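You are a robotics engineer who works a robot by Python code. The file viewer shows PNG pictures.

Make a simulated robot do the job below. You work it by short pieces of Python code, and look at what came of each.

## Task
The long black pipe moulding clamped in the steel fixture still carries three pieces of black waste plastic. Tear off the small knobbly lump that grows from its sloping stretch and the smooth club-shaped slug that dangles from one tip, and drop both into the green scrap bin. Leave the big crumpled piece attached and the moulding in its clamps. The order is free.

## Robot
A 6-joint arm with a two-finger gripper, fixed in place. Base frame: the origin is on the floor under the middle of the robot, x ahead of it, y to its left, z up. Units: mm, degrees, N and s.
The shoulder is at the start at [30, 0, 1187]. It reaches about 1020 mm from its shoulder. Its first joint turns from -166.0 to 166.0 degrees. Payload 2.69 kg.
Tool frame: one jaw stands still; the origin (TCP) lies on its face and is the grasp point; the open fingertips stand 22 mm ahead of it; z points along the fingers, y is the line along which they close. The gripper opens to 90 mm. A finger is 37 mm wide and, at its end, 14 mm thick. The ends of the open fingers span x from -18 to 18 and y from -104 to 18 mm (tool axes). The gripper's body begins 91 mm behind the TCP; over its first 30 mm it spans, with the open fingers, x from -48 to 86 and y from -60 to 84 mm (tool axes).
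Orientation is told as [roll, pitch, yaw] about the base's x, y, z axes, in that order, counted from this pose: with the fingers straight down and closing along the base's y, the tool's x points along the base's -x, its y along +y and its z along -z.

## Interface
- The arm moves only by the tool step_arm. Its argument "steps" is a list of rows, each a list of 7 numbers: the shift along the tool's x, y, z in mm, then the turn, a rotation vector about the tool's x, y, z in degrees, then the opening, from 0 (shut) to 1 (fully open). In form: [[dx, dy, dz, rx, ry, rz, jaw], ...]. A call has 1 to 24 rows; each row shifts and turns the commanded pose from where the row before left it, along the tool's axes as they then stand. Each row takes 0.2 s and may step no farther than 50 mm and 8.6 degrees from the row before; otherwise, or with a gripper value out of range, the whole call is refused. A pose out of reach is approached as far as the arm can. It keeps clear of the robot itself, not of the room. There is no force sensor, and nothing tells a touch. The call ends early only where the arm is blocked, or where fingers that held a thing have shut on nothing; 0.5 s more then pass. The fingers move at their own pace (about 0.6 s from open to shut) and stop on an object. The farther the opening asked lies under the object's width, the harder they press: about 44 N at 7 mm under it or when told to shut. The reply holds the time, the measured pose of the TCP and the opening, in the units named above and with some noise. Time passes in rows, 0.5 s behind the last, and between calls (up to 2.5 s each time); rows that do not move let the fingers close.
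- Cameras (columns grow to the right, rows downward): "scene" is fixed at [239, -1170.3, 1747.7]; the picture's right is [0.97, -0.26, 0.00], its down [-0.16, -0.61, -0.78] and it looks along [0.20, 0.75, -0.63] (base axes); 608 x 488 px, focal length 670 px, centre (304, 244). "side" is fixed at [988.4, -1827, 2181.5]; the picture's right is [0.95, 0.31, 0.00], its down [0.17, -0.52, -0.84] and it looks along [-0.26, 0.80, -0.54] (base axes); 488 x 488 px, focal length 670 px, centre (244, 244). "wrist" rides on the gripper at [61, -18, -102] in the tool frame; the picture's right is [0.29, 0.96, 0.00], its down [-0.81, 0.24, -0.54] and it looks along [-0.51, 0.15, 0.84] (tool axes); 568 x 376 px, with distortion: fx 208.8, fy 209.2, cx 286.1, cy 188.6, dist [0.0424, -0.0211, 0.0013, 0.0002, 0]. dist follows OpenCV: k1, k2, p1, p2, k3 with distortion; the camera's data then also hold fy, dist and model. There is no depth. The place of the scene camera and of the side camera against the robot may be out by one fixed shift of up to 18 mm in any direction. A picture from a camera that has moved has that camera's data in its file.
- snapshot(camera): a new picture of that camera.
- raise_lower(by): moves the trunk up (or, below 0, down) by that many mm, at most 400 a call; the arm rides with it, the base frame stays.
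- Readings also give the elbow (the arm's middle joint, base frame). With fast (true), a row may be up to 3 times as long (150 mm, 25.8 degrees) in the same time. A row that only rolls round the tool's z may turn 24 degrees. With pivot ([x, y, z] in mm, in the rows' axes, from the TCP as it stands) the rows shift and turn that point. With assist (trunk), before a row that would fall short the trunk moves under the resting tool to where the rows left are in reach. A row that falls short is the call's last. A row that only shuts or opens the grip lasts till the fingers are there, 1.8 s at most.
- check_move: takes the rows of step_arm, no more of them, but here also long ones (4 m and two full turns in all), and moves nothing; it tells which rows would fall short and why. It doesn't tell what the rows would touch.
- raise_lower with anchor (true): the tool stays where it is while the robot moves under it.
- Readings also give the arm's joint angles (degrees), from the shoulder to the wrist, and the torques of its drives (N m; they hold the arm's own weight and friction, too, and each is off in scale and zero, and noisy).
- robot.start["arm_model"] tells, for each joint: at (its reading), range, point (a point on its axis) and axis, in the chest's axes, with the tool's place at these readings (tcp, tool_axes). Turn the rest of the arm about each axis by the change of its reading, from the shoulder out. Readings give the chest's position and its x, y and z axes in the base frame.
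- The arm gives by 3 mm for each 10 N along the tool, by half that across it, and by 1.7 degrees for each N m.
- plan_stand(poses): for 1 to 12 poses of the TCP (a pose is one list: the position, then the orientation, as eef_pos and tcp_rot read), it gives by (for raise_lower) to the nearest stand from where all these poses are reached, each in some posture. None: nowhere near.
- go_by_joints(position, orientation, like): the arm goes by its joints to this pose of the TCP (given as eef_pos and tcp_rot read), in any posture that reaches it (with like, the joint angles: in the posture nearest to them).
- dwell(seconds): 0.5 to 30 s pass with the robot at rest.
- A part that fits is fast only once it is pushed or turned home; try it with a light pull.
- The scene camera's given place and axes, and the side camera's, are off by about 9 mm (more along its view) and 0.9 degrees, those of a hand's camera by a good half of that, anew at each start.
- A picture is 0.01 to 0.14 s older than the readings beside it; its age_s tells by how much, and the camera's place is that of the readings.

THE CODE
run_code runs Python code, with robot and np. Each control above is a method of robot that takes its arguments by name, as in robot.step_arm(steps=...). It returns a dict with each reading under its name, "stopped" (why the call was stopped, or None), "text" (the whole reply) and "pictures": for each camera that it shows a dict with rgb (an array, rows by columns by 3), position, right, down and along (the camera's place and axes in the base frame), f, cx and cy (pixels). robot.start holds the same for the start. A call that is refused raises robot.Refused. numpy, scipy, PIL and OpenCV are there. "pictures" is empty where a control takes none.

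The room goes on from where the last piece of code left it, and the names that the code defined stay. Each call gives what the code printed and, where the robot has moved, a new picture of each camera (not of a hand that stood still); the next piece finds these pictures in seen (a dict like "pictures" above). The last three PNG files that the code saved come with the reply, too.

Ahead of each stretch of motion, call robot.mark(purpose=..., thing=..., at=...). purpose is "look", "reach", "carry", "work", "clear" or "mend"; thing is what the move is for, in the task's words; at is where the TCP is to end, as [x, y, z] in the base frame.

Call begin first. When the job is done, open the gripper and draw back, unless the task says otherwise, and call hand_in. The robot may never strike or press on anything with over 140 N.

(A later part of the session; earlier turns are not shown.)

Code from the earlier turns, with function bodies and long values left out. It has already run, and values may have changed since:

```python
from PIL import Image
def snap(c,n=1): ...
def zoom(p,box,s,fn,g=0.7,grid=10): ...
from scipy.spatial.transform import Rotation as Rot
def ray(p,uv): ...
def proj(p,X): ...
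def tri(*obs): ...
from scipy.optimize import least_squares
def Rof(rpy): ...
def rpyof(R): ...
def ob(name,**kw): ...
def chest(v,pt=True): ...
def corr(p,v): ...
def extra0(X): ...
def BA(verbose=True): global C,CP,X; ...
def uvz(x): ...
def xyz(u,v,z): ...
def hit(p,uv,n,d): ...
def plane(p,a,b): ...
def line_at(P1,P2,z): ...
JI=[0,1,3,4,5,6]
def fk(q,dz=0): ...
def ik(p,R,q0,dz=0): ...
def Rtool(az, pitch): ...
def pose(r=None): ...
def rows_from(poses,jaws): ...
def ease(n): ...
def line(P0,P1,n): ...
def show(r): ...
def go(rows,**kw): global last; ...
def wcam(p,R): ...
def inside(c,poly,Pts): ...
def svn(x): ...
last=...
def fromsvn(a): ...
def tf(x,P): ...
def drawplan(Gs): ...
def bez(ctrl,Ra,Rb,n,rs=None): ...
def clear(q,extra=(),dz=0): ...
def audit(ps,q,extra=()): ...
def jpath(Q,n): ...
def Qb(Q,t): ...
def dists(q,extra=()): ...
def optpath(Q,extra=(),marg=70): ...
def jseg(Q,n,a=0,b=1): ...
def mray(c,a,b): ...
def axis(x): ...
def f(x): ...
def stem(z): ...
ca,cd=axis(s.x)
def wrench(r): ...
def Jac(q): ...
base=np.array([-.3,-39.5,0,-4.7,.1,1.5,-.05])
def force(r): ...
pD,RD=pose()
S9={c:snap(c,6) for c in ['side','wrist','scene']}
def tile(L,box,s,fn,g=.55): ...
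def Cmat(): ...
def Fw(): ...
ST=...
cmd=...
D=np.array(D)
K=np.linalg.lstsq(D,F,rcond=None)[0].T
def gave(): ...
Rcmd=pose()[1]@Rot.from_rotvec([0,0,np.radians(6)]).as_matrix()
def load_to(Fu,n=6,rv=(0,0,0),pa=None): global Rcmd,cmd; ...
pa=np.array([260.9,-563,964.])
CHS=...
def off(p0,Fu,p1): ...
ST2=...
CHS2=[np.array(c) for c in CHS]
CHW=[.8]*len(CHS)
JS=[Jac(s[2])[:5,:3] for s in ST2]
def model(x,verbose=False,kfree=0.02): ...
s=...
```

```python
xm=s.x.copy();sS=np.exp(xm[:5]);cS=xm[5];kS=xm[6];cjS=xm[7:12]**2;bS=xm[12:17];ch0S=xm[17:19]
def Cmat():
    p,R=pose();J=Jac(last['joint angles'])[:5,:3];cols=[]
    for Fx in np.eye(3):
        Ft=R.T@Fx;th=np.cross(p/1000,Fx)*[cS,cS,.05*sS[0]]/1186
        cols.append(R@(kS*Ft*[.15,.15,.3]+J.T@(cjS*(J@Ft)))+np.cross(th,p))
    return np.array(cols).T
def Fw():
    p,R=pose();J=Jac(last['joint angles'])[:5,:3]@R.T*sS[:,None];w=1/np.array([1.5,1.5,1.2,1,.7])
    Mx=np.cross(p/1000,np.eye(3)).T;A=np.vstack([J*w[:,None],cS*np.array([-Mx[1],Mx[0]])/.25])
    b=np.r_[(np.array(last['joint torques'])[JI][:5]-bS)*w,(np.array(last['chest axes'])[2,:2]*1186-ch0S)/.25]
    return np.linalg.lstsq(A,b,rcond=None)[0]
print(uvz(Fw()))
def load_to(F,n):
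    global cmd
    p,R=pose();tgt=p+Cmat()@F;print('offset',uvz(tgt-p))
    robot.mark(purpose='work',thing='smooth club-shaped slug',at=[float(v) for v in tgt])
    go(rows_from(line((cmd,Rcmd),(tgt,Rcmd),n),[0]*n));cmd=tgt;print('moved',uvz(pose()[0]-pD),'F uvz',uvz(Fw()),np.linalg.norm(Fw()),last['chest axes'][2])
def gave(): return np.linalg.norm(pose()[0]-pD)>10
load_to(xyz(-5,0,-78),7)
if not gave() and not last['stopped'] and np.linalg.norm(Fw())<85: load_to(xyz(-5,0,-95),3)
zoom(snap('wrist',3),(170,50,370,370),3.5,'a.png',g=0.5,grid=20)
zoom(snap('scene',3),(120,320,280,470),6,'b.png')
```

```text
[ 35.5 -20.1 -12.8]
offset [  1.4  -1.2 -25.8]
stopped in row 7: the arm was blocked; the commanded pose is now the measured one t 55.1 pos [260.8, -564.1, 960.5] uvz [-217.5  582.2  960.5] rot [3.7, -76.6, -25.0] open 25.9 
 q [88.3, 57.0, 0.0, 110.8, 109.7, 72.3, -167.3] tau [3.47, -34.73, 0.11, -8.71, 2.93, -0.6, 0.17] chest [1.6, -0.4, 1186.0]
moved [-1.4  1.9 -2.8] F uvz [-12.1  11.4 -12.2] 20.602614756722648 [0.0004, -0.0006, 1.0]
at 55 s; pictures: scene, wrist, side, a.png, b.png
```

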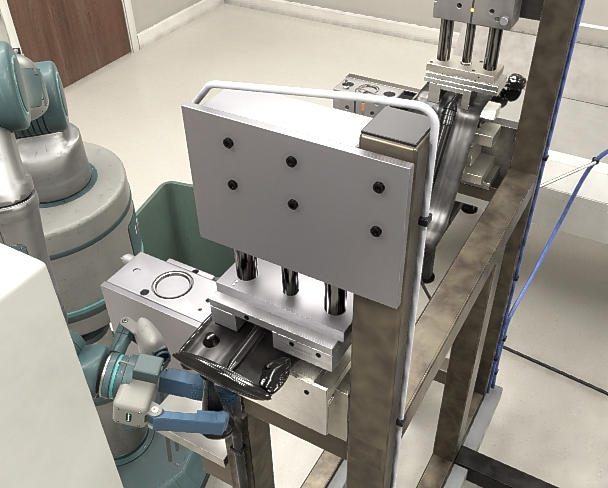

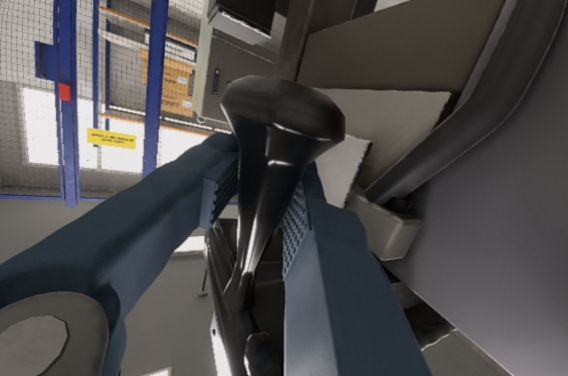

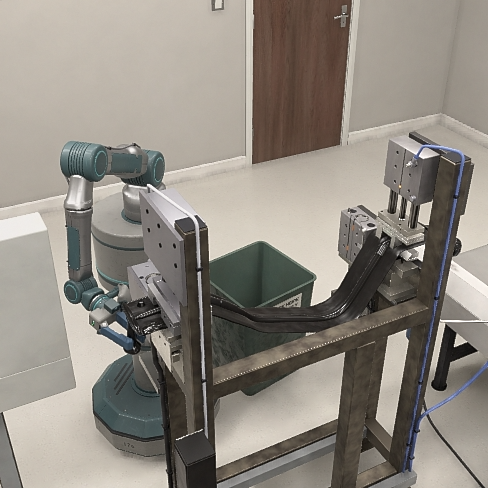

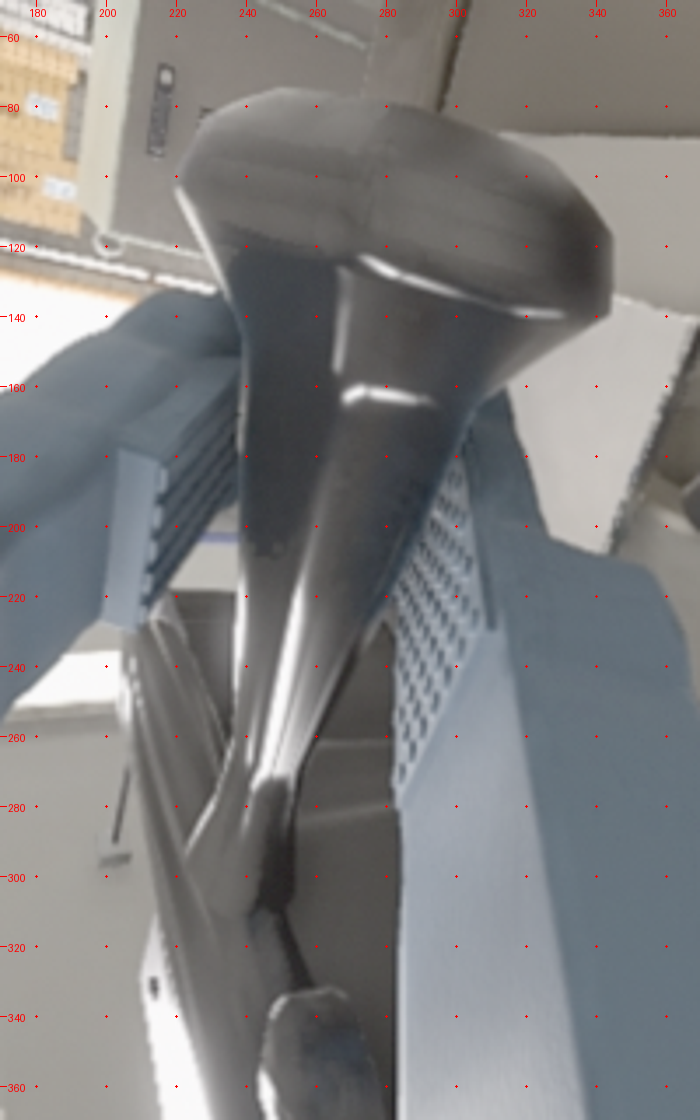

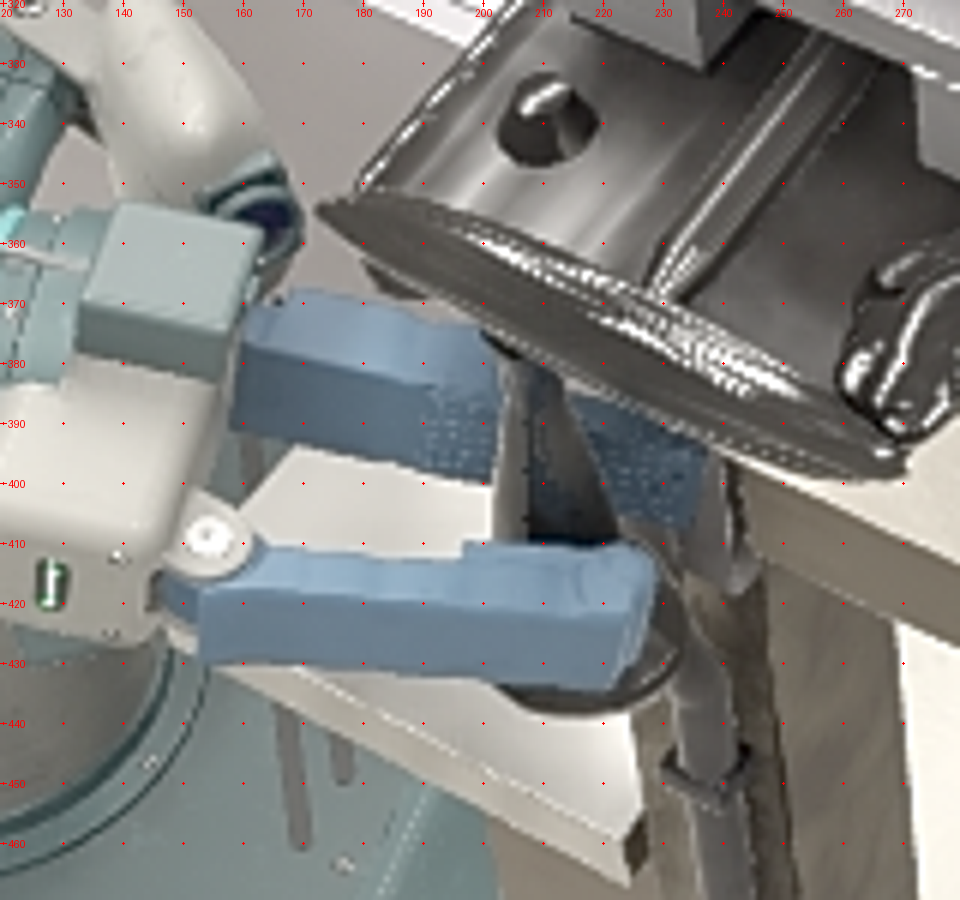

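```python
Cm=Cmat();w_,v_=np.linalg.eigh((Cm+Cm.T)/2)
for i in range(3): print(round(1/w_[i],2),uvz(v_[:,i]*100))
p,R=pose();print(R.T@cd*57.3,R.T@(stem(1030)-p),R.T@(stem(945)-p))
for r_ in (-3,-4,-5,-6): print(r_,robot.check_move(steps=[[0,-22,0,0,0,r_,0]])['text'])
print(last['text'])
```

```text
3.19 [ 39.4 -22.1  89.2]
2.72 [-27.6 -95.4 -11.5]
2.3 [-87.7  20.1  43.7]
[-55.9   2.1 -12.6] [-65.8 -12.6 -24.7] [ 17.1 -15.7  -6. ]
-3 every row is in reach
-4 every row is in reach
-5 every row is in reach
-6 every row is in reach
time_s: 55.1
eef_pos: [260.8, -564.1, 960.5]
tcp_rot: [3.7, -76.6, -25.0]
opening: 25.9
joint angles: [88.3, 57.0, 0.0, 110.8, 109.7, 72.3, -167.3]
joint torques: [3.47, -34.73, 0.11, -8.71, 2.93, -0.6, 0.17]
elbow: [41.6, -362.7, 1372.9]
joints allow a turn about the tool's z of: [330.0, 0.0]
trunk travel left (down, up): [-256.0, 284.0]
chest position: [1.6, -0.4, 1186.0]
chest axes: [[1.0, -0.0001, -0.0004], [0.0001, 1.0, 0.0006], [0.0004, -0.0006, 1.0]]
stopped in row 7: the arm was blocked; the commanded pose is now the measured one
at 55 s; pictures: scene, wrist, side
```

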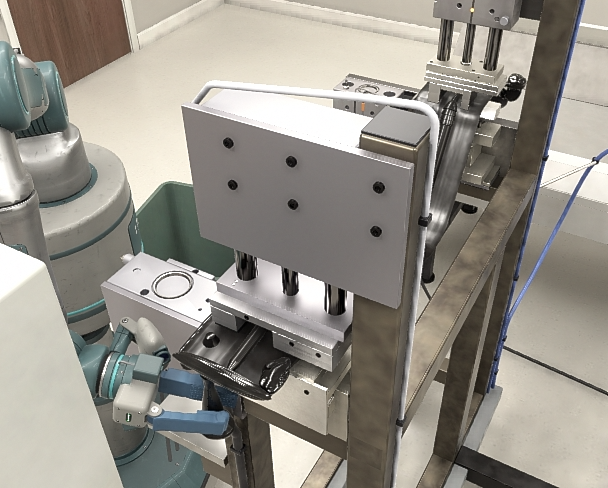

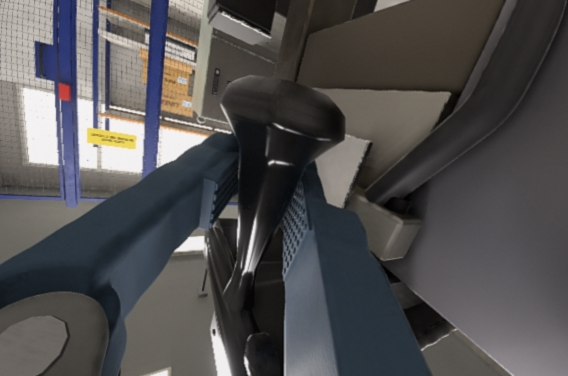

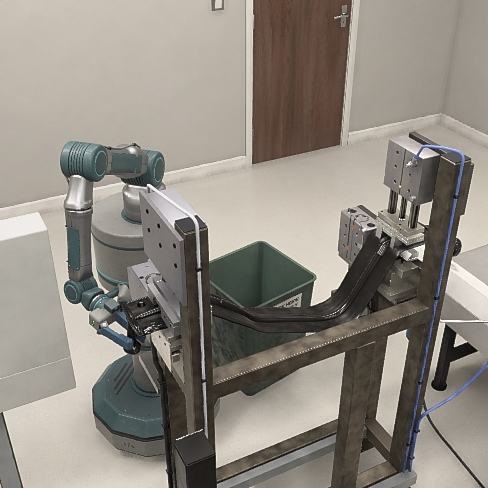

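```python
p,R=pose();pD=p.copy()
robot.mark(purpose='work',thing='smooth club-shaped slug',at=[float(v) for v in p+R@[3,-19,0]])
go([[.5,-19/6,0,0,0,-5.5/6,0]]*6)
def rep(): print('moved',uvz(pose()[0]-pD),'F uvz',uvz(Fw()),np.linalg.norm(Fw()),'tool',pose()[1].T@Fw(),'axis',pose()[1].T@cd*57.3,last['chest axes'][2])
rep()
zoom(snap('wrist',3),(170,50,370,370),3.5,'a.png',g=0.5,grid=20)
zoom(snap('scene',3),(120,320,280,470),6,'b.png')
```

```text
None t 56.6 pos [260.9, -564.2, 960.3] uvz [-217.5  582.3  960.3] rot [-6.5, -76.1, -14.4] open 25.6 
 q [88.5, 57.6, 0.0, 109.2, 108.9, 71.5, -168.4] tau [26.19, -38.01, 0.27, -22.85, 13.06, -5.91, -1.62] chest [3.3, 7.6, 1186.4]
moved [-0.   0.1 -0.2] F uvz [-60.4  36.7 -29.4] 76.51646049436563 tool [ 28.2 -69.3  16.2] axis [-55.8  -0.3 -13. ] [0.0017, 0.0062, 1.0]
at 57 s; pictures: scene, wrist, side, a.png, b.png
```

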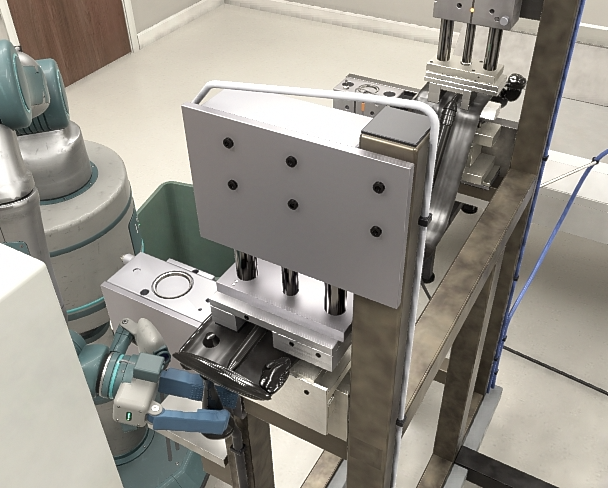

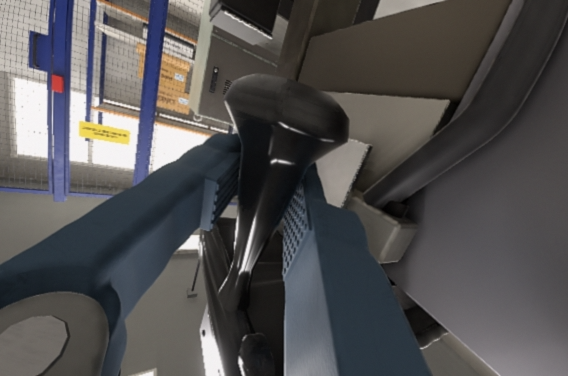

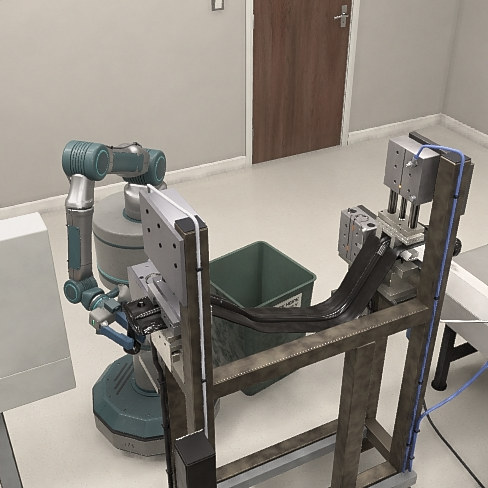

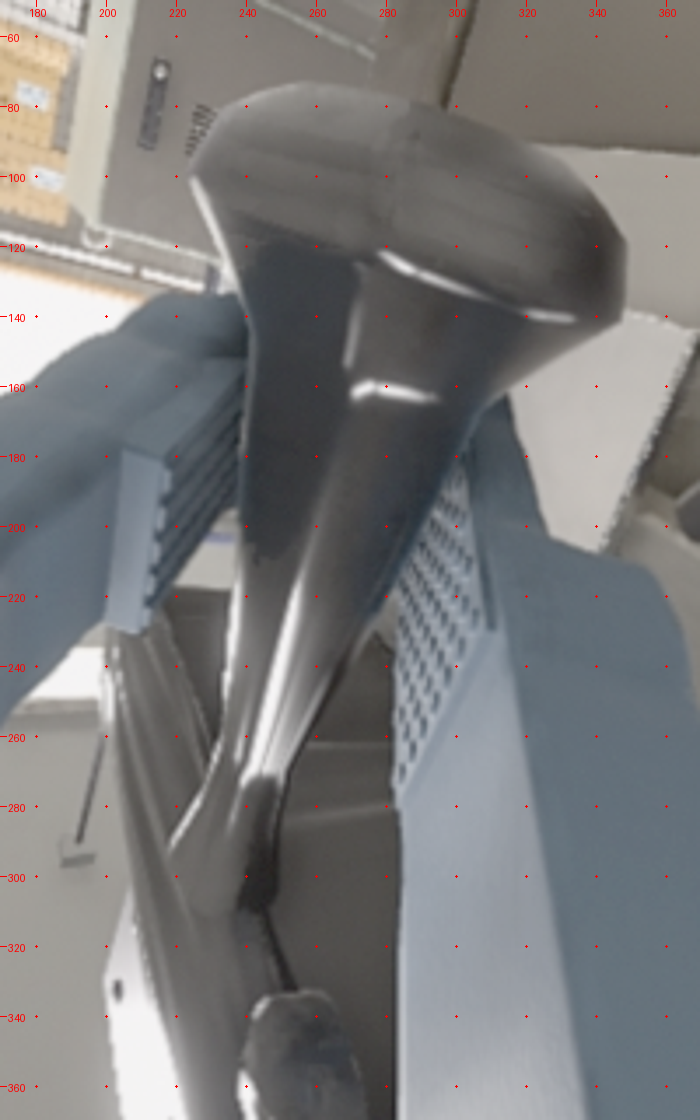

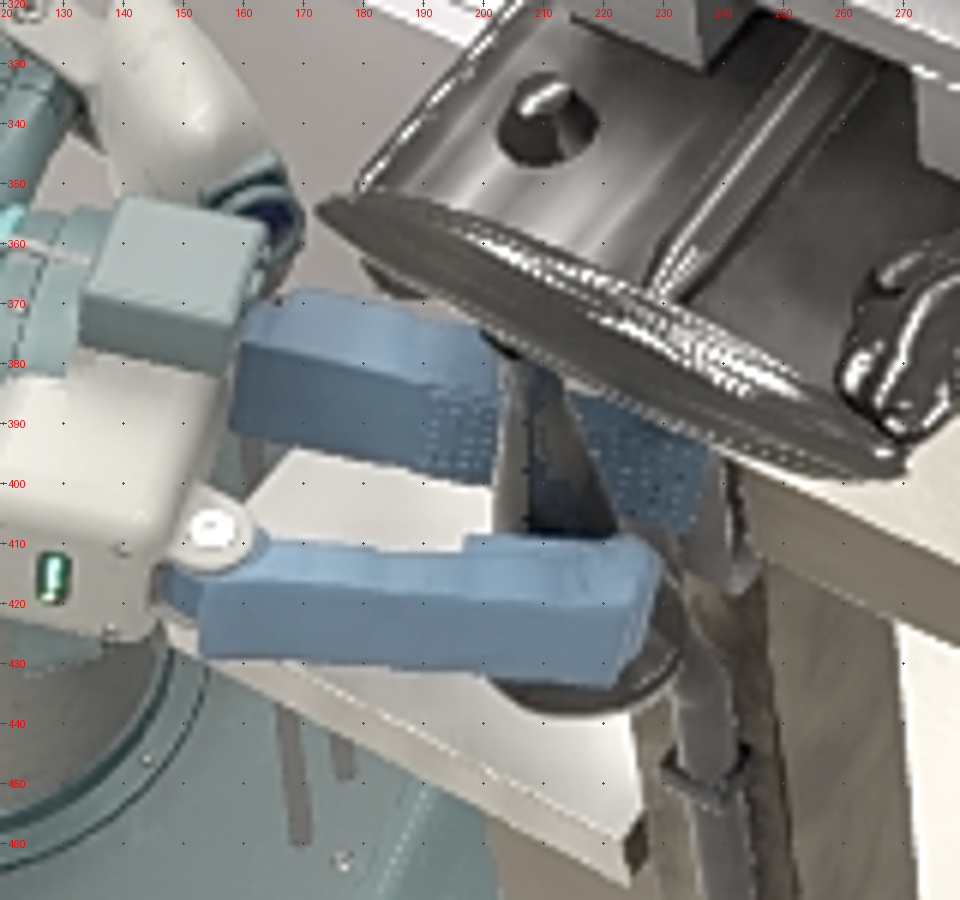

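```python
last=robot.dwell(seconds=3);show(last);rep()
zoom(snap('wrist',4),(200,230,320,376),7,'a.png',g=0.45,grid=20)
```

```text
the arm was blocked; the commanded pose is now the measured one t 58.0 pos [261.1, -563.9, 960.3] uvz [-217.2  582.2  960.3] rot [-6.3, -76.0, -15.0] open 25.8 
 q [88.1, 56.7, 0.0, 111.1, 109.8, 71.6, -169.7] tau [9.1, -37.27, 0.15, -8.92, 4.18, -1.32, -0.1] chest [0.6, -1.7, 1186.3]
moved [ 0.4  0.1 -0.2] F uvz [-19.9   8.6 -11.7] 24.595679152910197 tool [ 11.9 -21.3   2.8] axis [-55.8  -0.3 -13.1] [0.0012, -0.0002, 1.0]
at 58 s; pictures: scene, wrist, side, a.png
```

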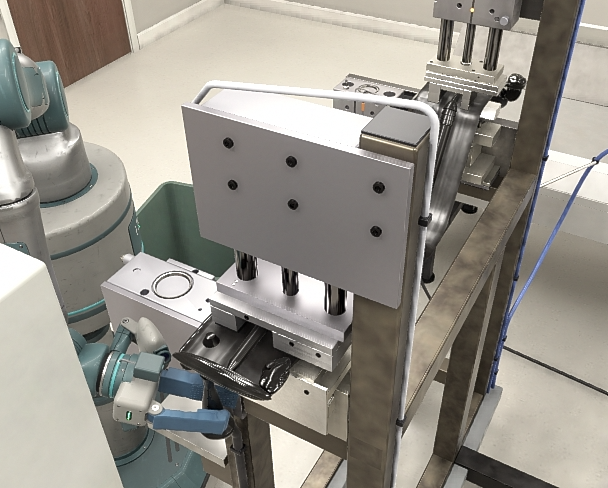

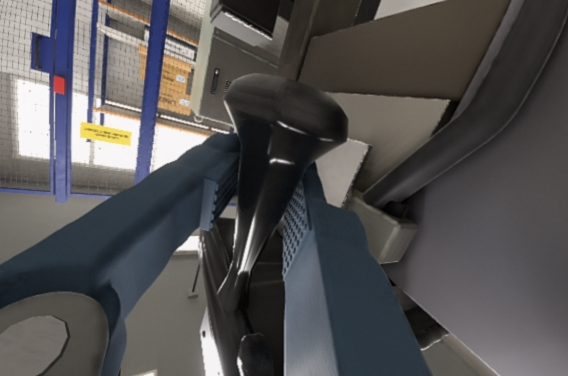

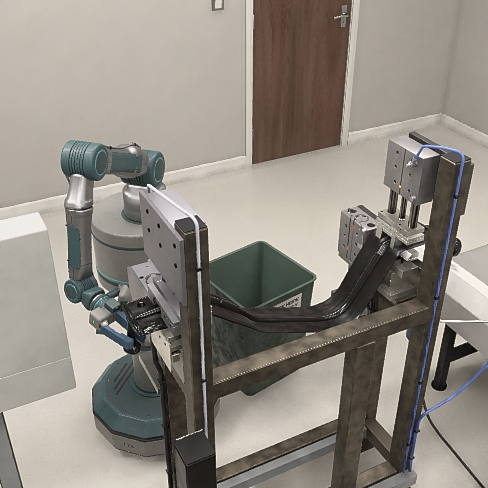

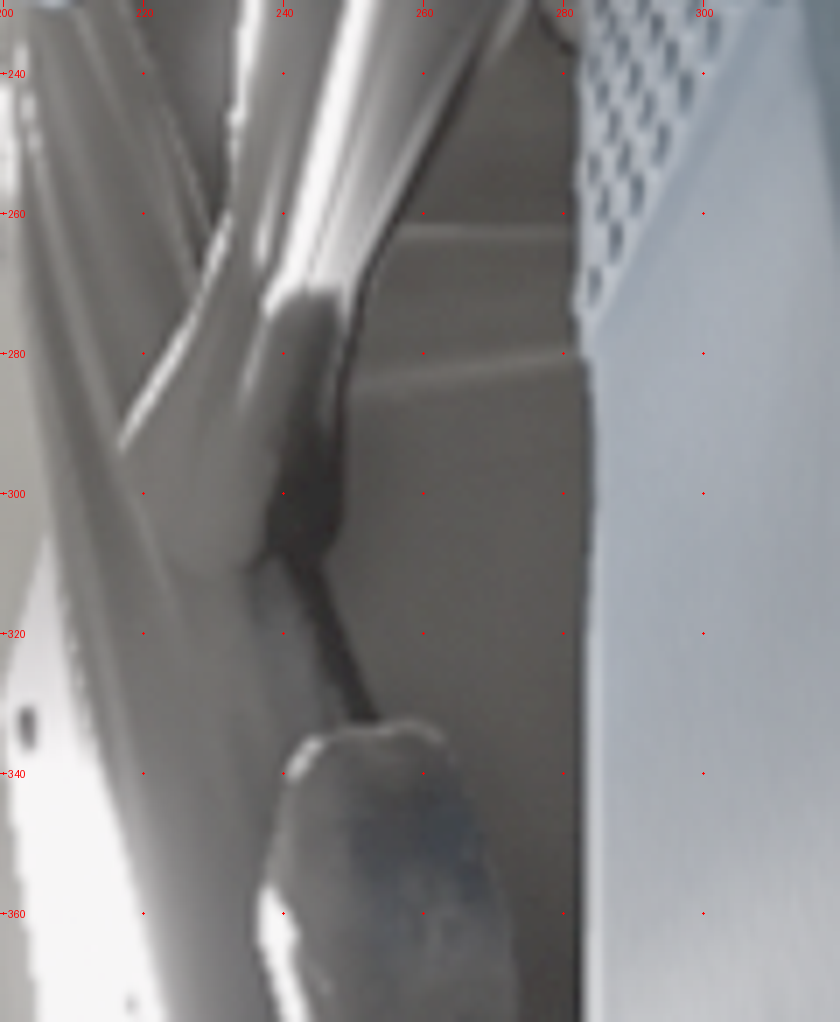

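```python
p,R=pose();pD=p.copy()
dv=R.T@Cmat()@(xyz(-3,0,-90)-Fw());print(dv)
robot.mark(purpose='work',thing='smooth club-shaped slug',at=[float(v) for v in p+R@dv])
go([[*map(float,dv/3),0,0,1.,0]]*3);rep()
zoom(snap('wrist',3),(170,50,370,370),3.5,'a.png',g=0.5,grid=20)
zoom(snap('scene',3),(120,320,280,480),6,'b.png')
```

```text
[26.3 12.3  6.5]
stopped in row 3: the arm was blocked; the commanded pose is now the measured one t 59.3 pos [263.9, -566.3, 959.5] uvz [-216.9  585.9  959.5] rot [-10.1, -76.4, -11.5] open 26.5 
 q [87.8, 57.0, 0.0, 111.2, 111.2, 72.2, -171.2] tau [0.36, -36.46, -0.18, -4.19, 0.24, 0.66, 0.14] chest [0.9, -3.6, 1185.4]
moved [ 0.3  3.7 -0.8] F uvz [-1.4 -0.  -4.5] 4.668299062637233 tool [ 4.5 -1.   0.5] axis [-55.9  -1.1 -12.6] [0.0006, -0.0028, 1.0]
at 59 s; pictures: scene, wrist, side, a.png, b.png
```

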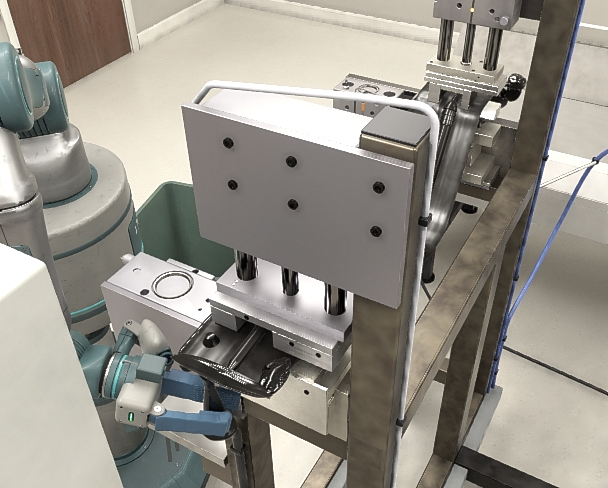

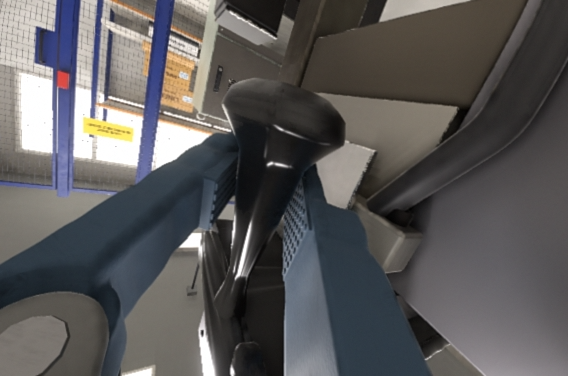

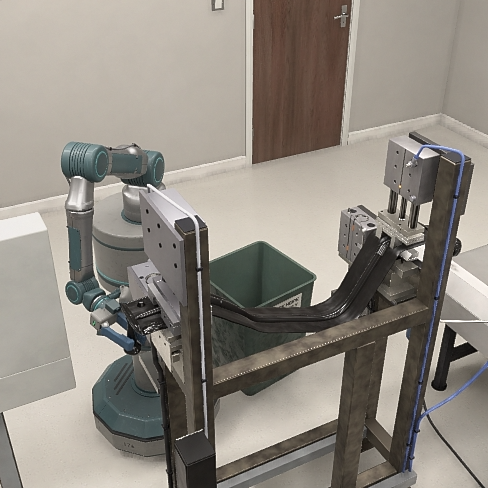

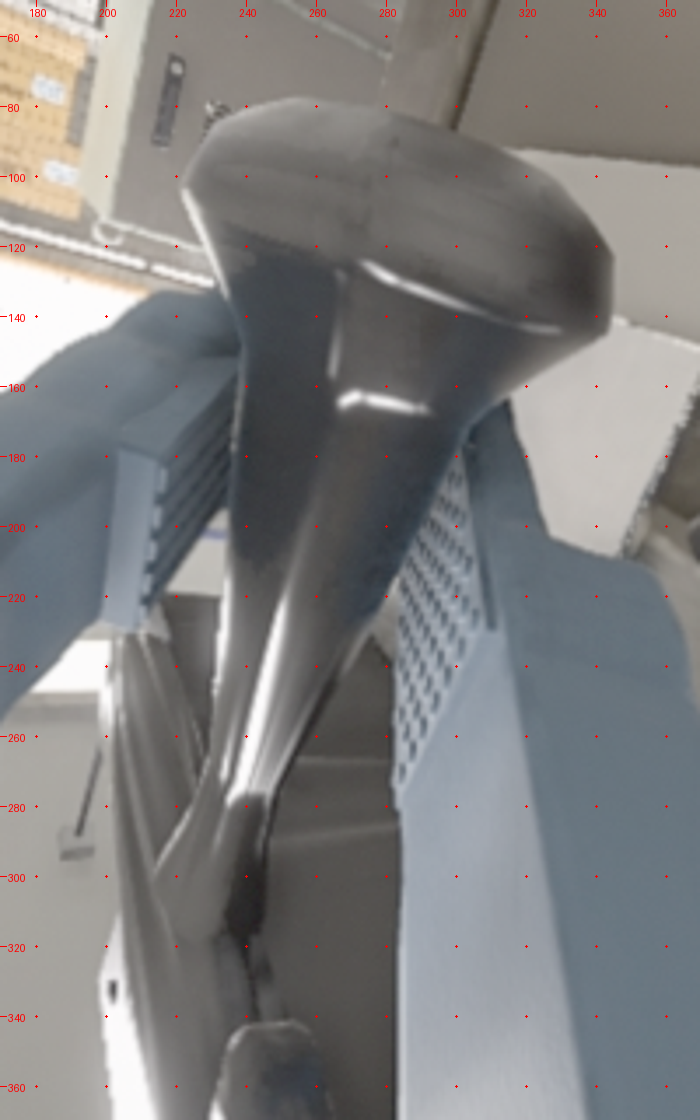

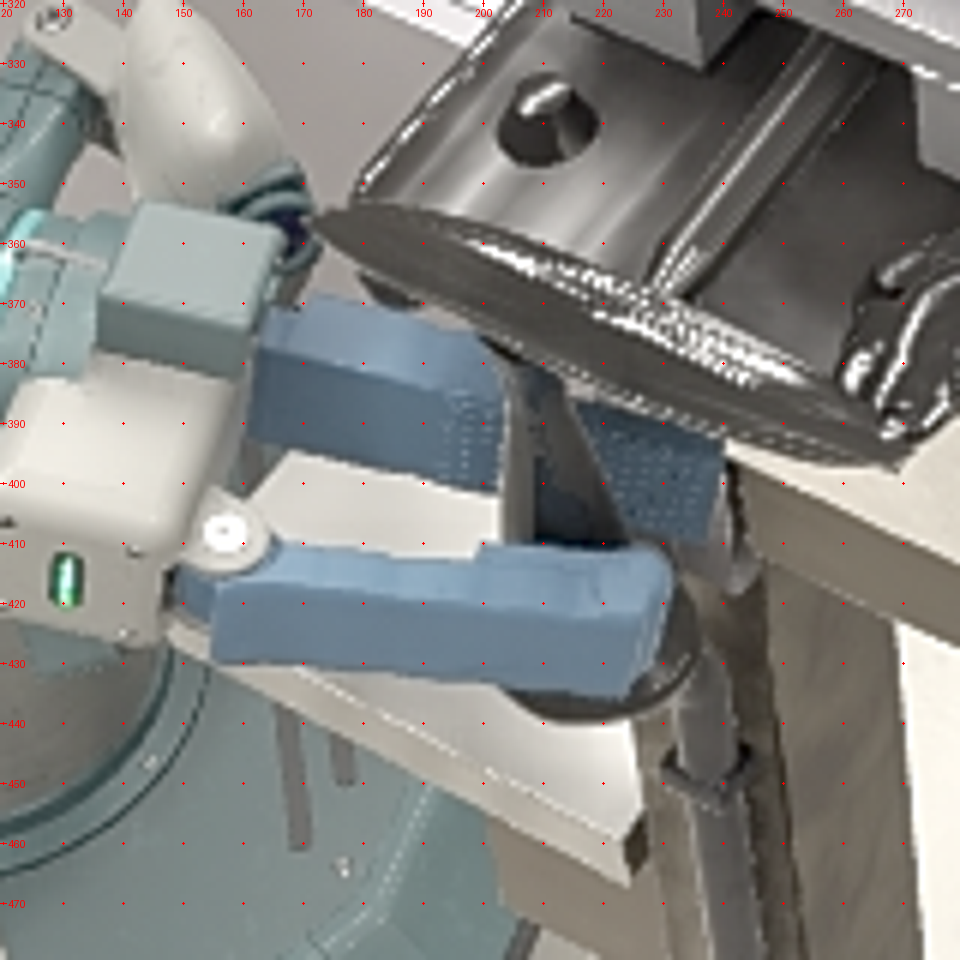

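```python
S10={c:snap(c,6) for c in ['side','wrist','scene']}
tile([S9['scene'],S10['scene']],(160,310,300,445),5,'a.png')
a=S9['scene']['rgb'].astype(float).mean(2);b=S10['scene']['rgb'].astype(float).mean(2)
d=np.clip(128+2*(b*a.mean()/b.mean()-a),0,255).astype(np.uint8);zoom(np.dstack([d]*3),(100,40,560,460),3,'b.png',g=1,grid=20)
tile([S9['side'],S10['side']],(100,285,175,360),9,'c.png')
```

```text
at 59 s; pictures: b.png, t.png, c.png
```

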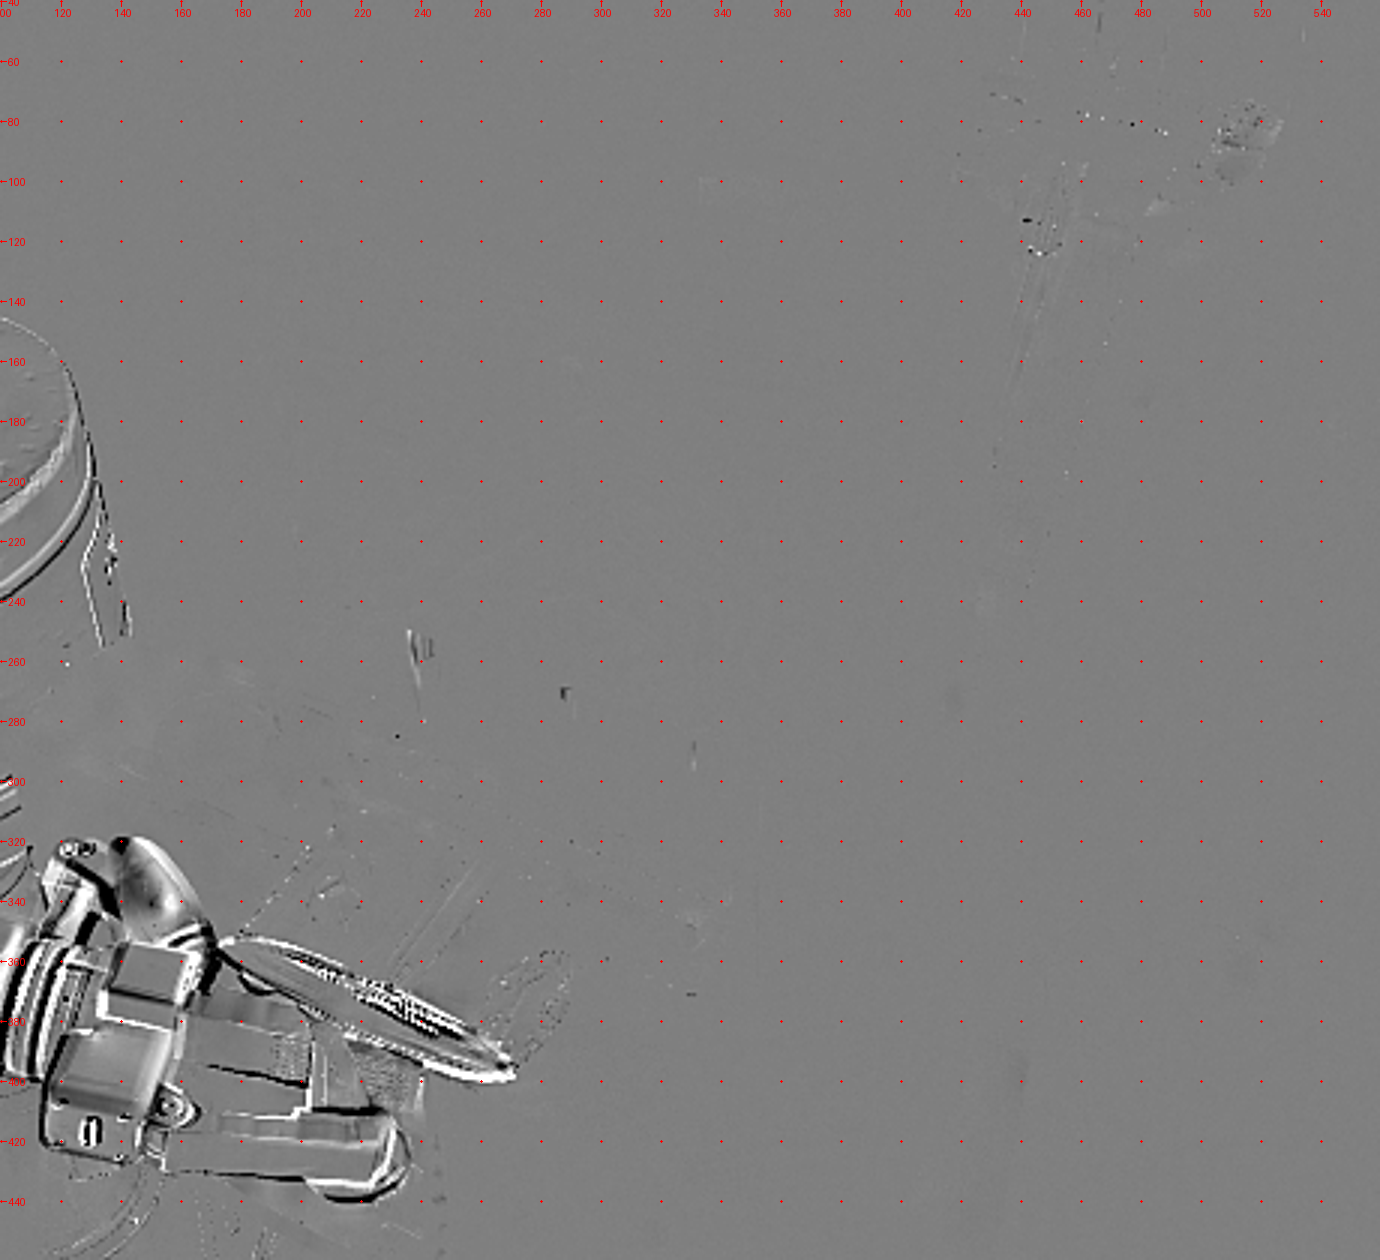

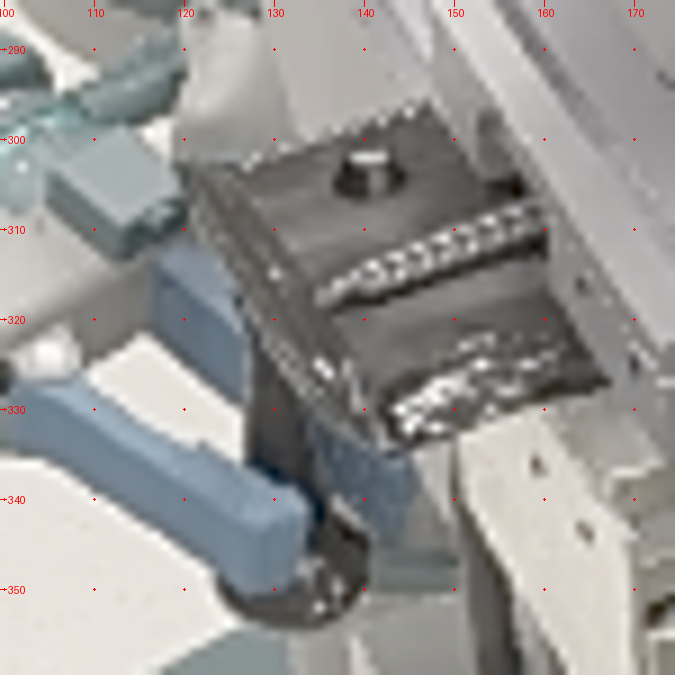

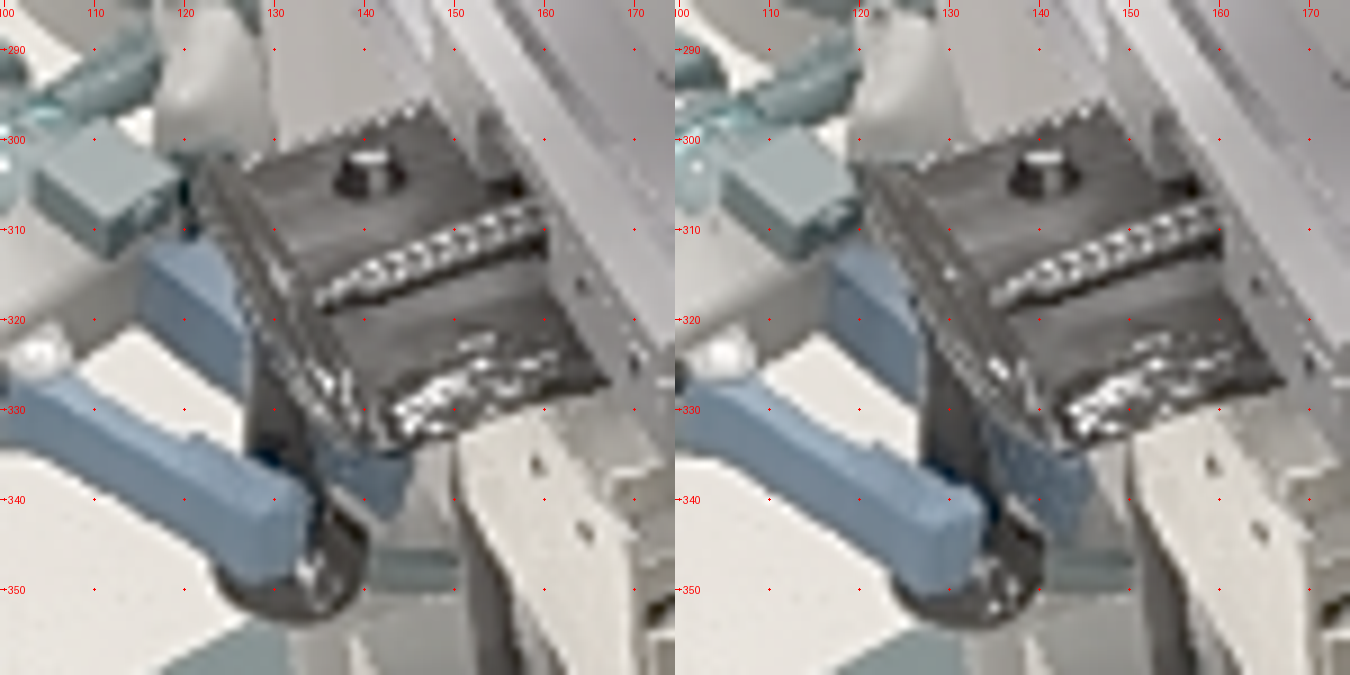

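```python
p,R=pose();pD=p.copy()
EXS=[tuple(R.T@(xyz(*t)-p)) for t in [(-242,525,1045),(-242,690,1058),(-252,610,1065),(-230,610,1065),(-236,610,905),(-236,555,905)]];print(np.array(EXS))
R1=R@Rot.from_rotvec([0,0,np.radians(3)]).as_matrix();tg=p+xyz(-22,-6,-2)
ps=line((p,R),(tg,R1),5);audit(ps,last['joint angles'])
rows=rows_from(ps,[0]*5);print(robot.check_move(steps=rows)['text'])
robot.mark(purpose='work',thing='smooth club-shaped slug',at=[float(v) for v in tg]);go(rows);rep()
zoom(snap('wrist',3),(150,50,370,376),3.5,'a.png',g=0.5,grid=20)
zoom(snap('scene',3),(100,320,300,480),6,'b.png')
zoom(snap('side',3),(80,280,180,370),9,'c.png')
```

```text
[[ -67.9   -2.4  -83.9]
 [-113.   -68.3   61.1]
 [-102.8  -46.1  -16.1]
 [-105.6  -25.9   -7.8]
 [  50.7  -24.8   27. ]
 [  61.5   -3.   -22.3]]
[-216.9  585.9  959.5] [  87.7   57.3    0.   110.5  111.    71.9 -170.8] 0.0 ((12, 'block', 0), 446)
[-220.   585.1  959.2] [  88.1   57.4    0.   110.2  110.6   71.9 -170.1] 0.0 ((16, 'block', 0), 446)
[-225.3  583.6  958.7] [  88.6   57.6    0.   109.7  109.9   71.9 -169. ] 0.0 ((21, 'block', 0), 447)
[-230.5  582.2  958.3] [  89.2   57.8    0.   109.2  109.3   71.9 -168. ] 0.0 ((27, 'block', 0), 449)
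[-235.8  580.8  957.8] [  89.7   58.     0.   108.7  108.6   72.  -166.9] 0.0 ((32, 'block', 0), 450)
[-238.9  579.9  957.5] [  90.1   58.1    0.   108.3  108.2   72.  -166.2] 0.0 ((35, 'block', 0), 450)
max step 5.450249115361756 0.7142857142857161
every row is in reach
None t 60.6 pos [261.3, -566.4, 960.4] uvz [-218.8  584.1  960.4] rot [-0.6, -77.5, -21.2] open 25.8 
 q [89.0, 57.9, 0.0, 110.1, 110.1, 73.3, -168.4] tau [36.39, -34.39, 0.1, -12.57, 9.67, -4.96, 0.37] chest [5.9, 2.3, 1186.8]
moved [-1.9 -1.8  0.9] F uvz [-57.8  -8.4 -20.4] 61.87192005905373 tool [ 26.5 -49.9 -25.1] axis [-56.1   1.1 -11.8] [0.0052, 0.002, 1.0]
at 61 s; pictures: scene, wrist, side, a.png, b.png, c.png
```

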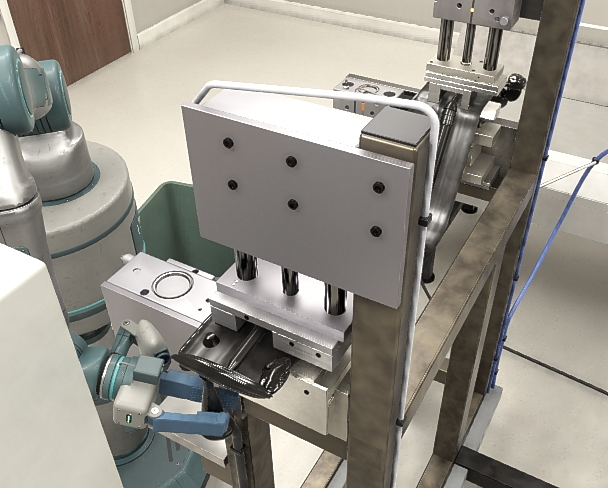

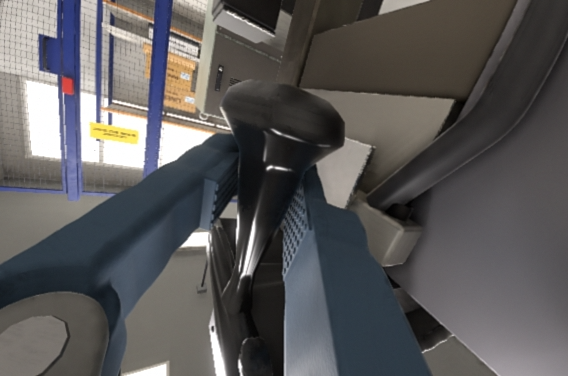

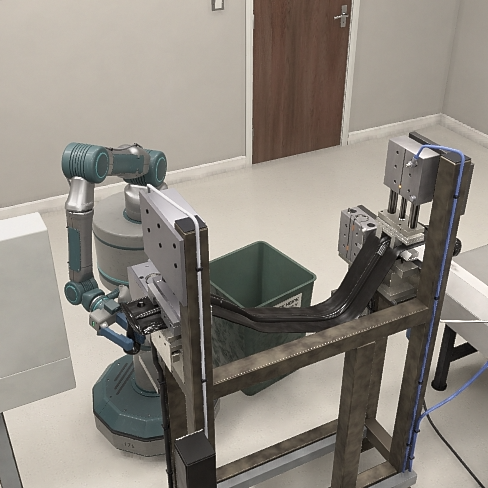

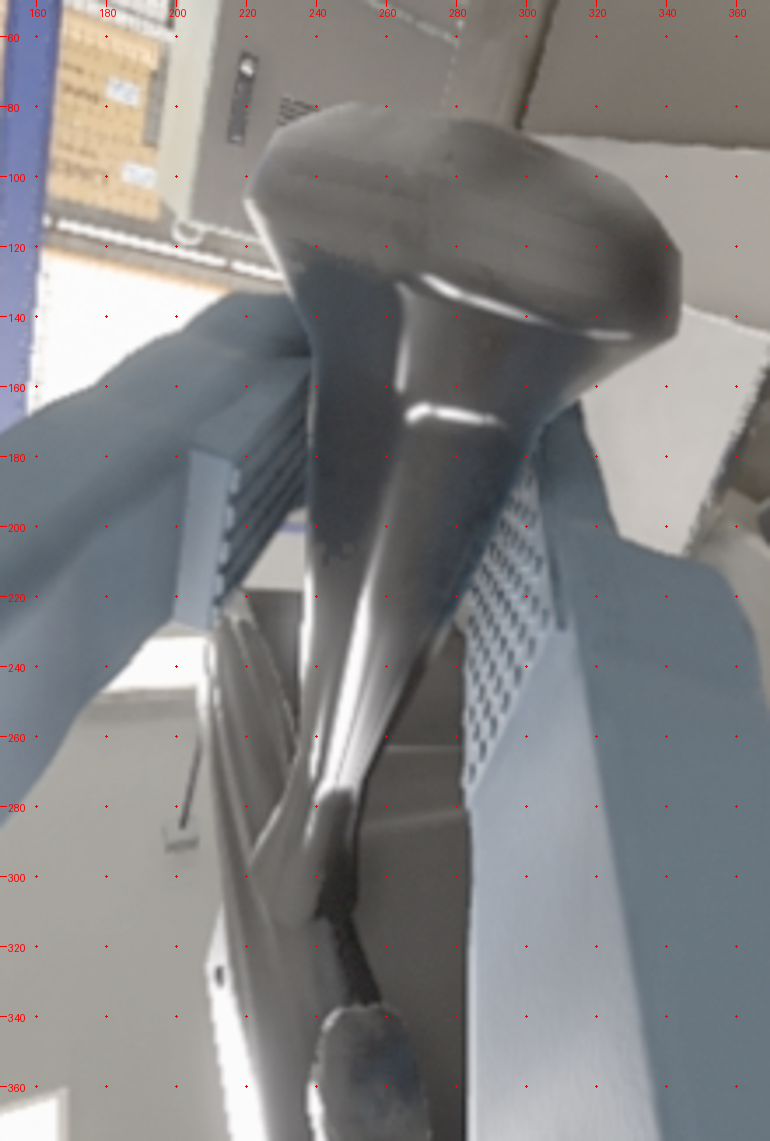

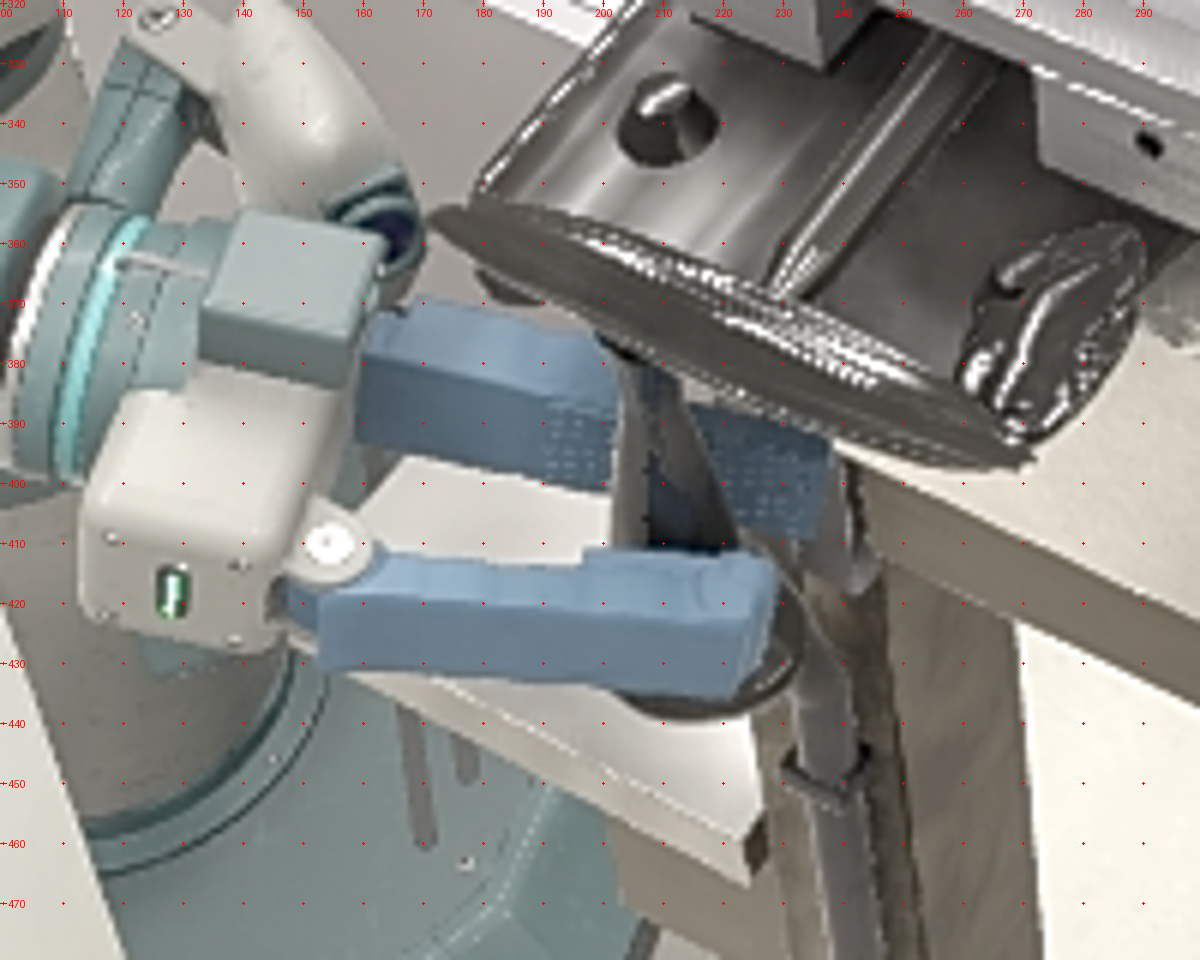

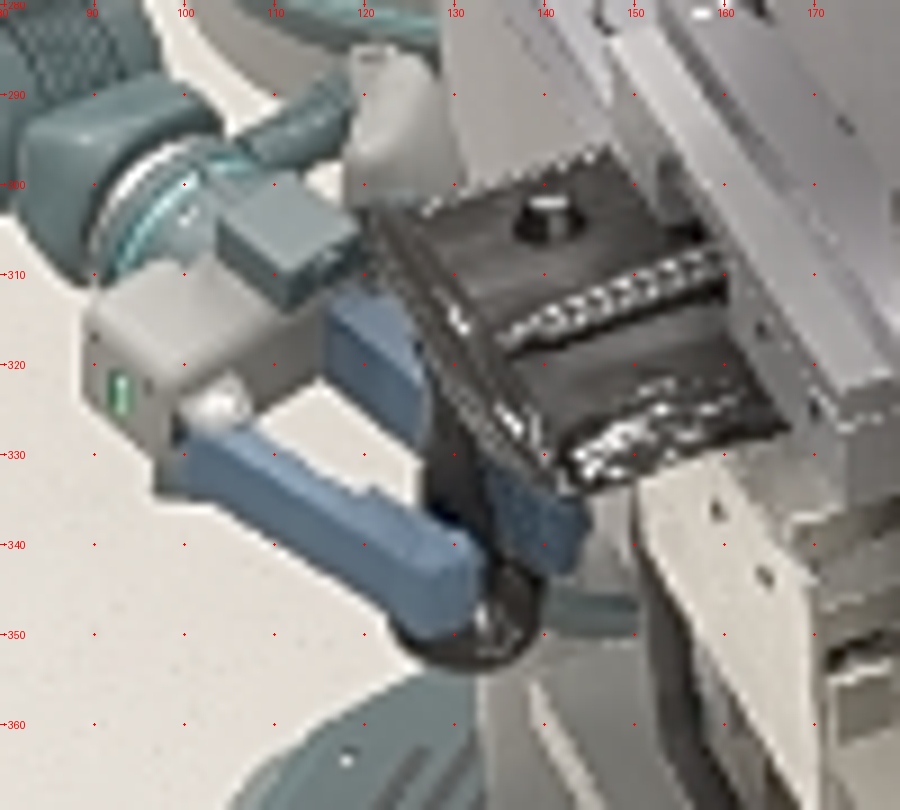

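```python
S11={c:snap(c,6) for c in ['side','wrist','scene']}
cmd=tg;Rcmd=R1
p,R=pose();tg=p+xyz(-8,6,-21)
robot.mark(purpose='work',thing='smooth club-shaped slug',at=[float(v) for v in tg])
go(rows_from(line((cmd,Rcmd),(tg,Rcmd),4),[0]*4));cmd=tg;rep()
S12={c:snap(c,6) for c in ['side','wrist','scene']}
def tile(L,box,s,fn,g=.55):
    import io
    ims=[zoom(a,box,s,fn,g=g) for a in L];W=Image.new('RGB',(sum(i.width for i in ims),ims[0].height));x=0
    for i in ims: W.paste(i,(x,0));x+=i.width
    W.save(fn)
tile([S11['scene'],S12['scene']],(160,330,290,460),5.5,'a.png')
tile([S10['wrist'],S11['wrist'],S12['wrist']],(190,200,300,376),4.5,'b.png',g=.45)
```

```text
stopped in row 4: the arm was blocked; the commanded pose is now the measured one t 62.0 pos [261.7, -566.5, 960.1] uvz [-218.6  584.5  960.1] rot [-1.4, -76.6, -20.9] open 25.8 
 q [87.9, 57.1, 0.0, 111.1, 111.4, 72.1, -169.1] tau [3.5, -34.7, 0.44, -9.09, 2.99, -0.91, -0.04] chest [1.3, -0.7, 1186.9]
moved [-1.7 -1.4  0.6] F uvz [-12.9  13.2 -13.4] 22.8499244335035 tool [ 11.4 -16.9  10.2] axis [-55.9   0.9 -12.6] [0.0003, -0.0003, 1.0]
at 62 s; pictures: scene, wrist, side, a.png, b.png
```

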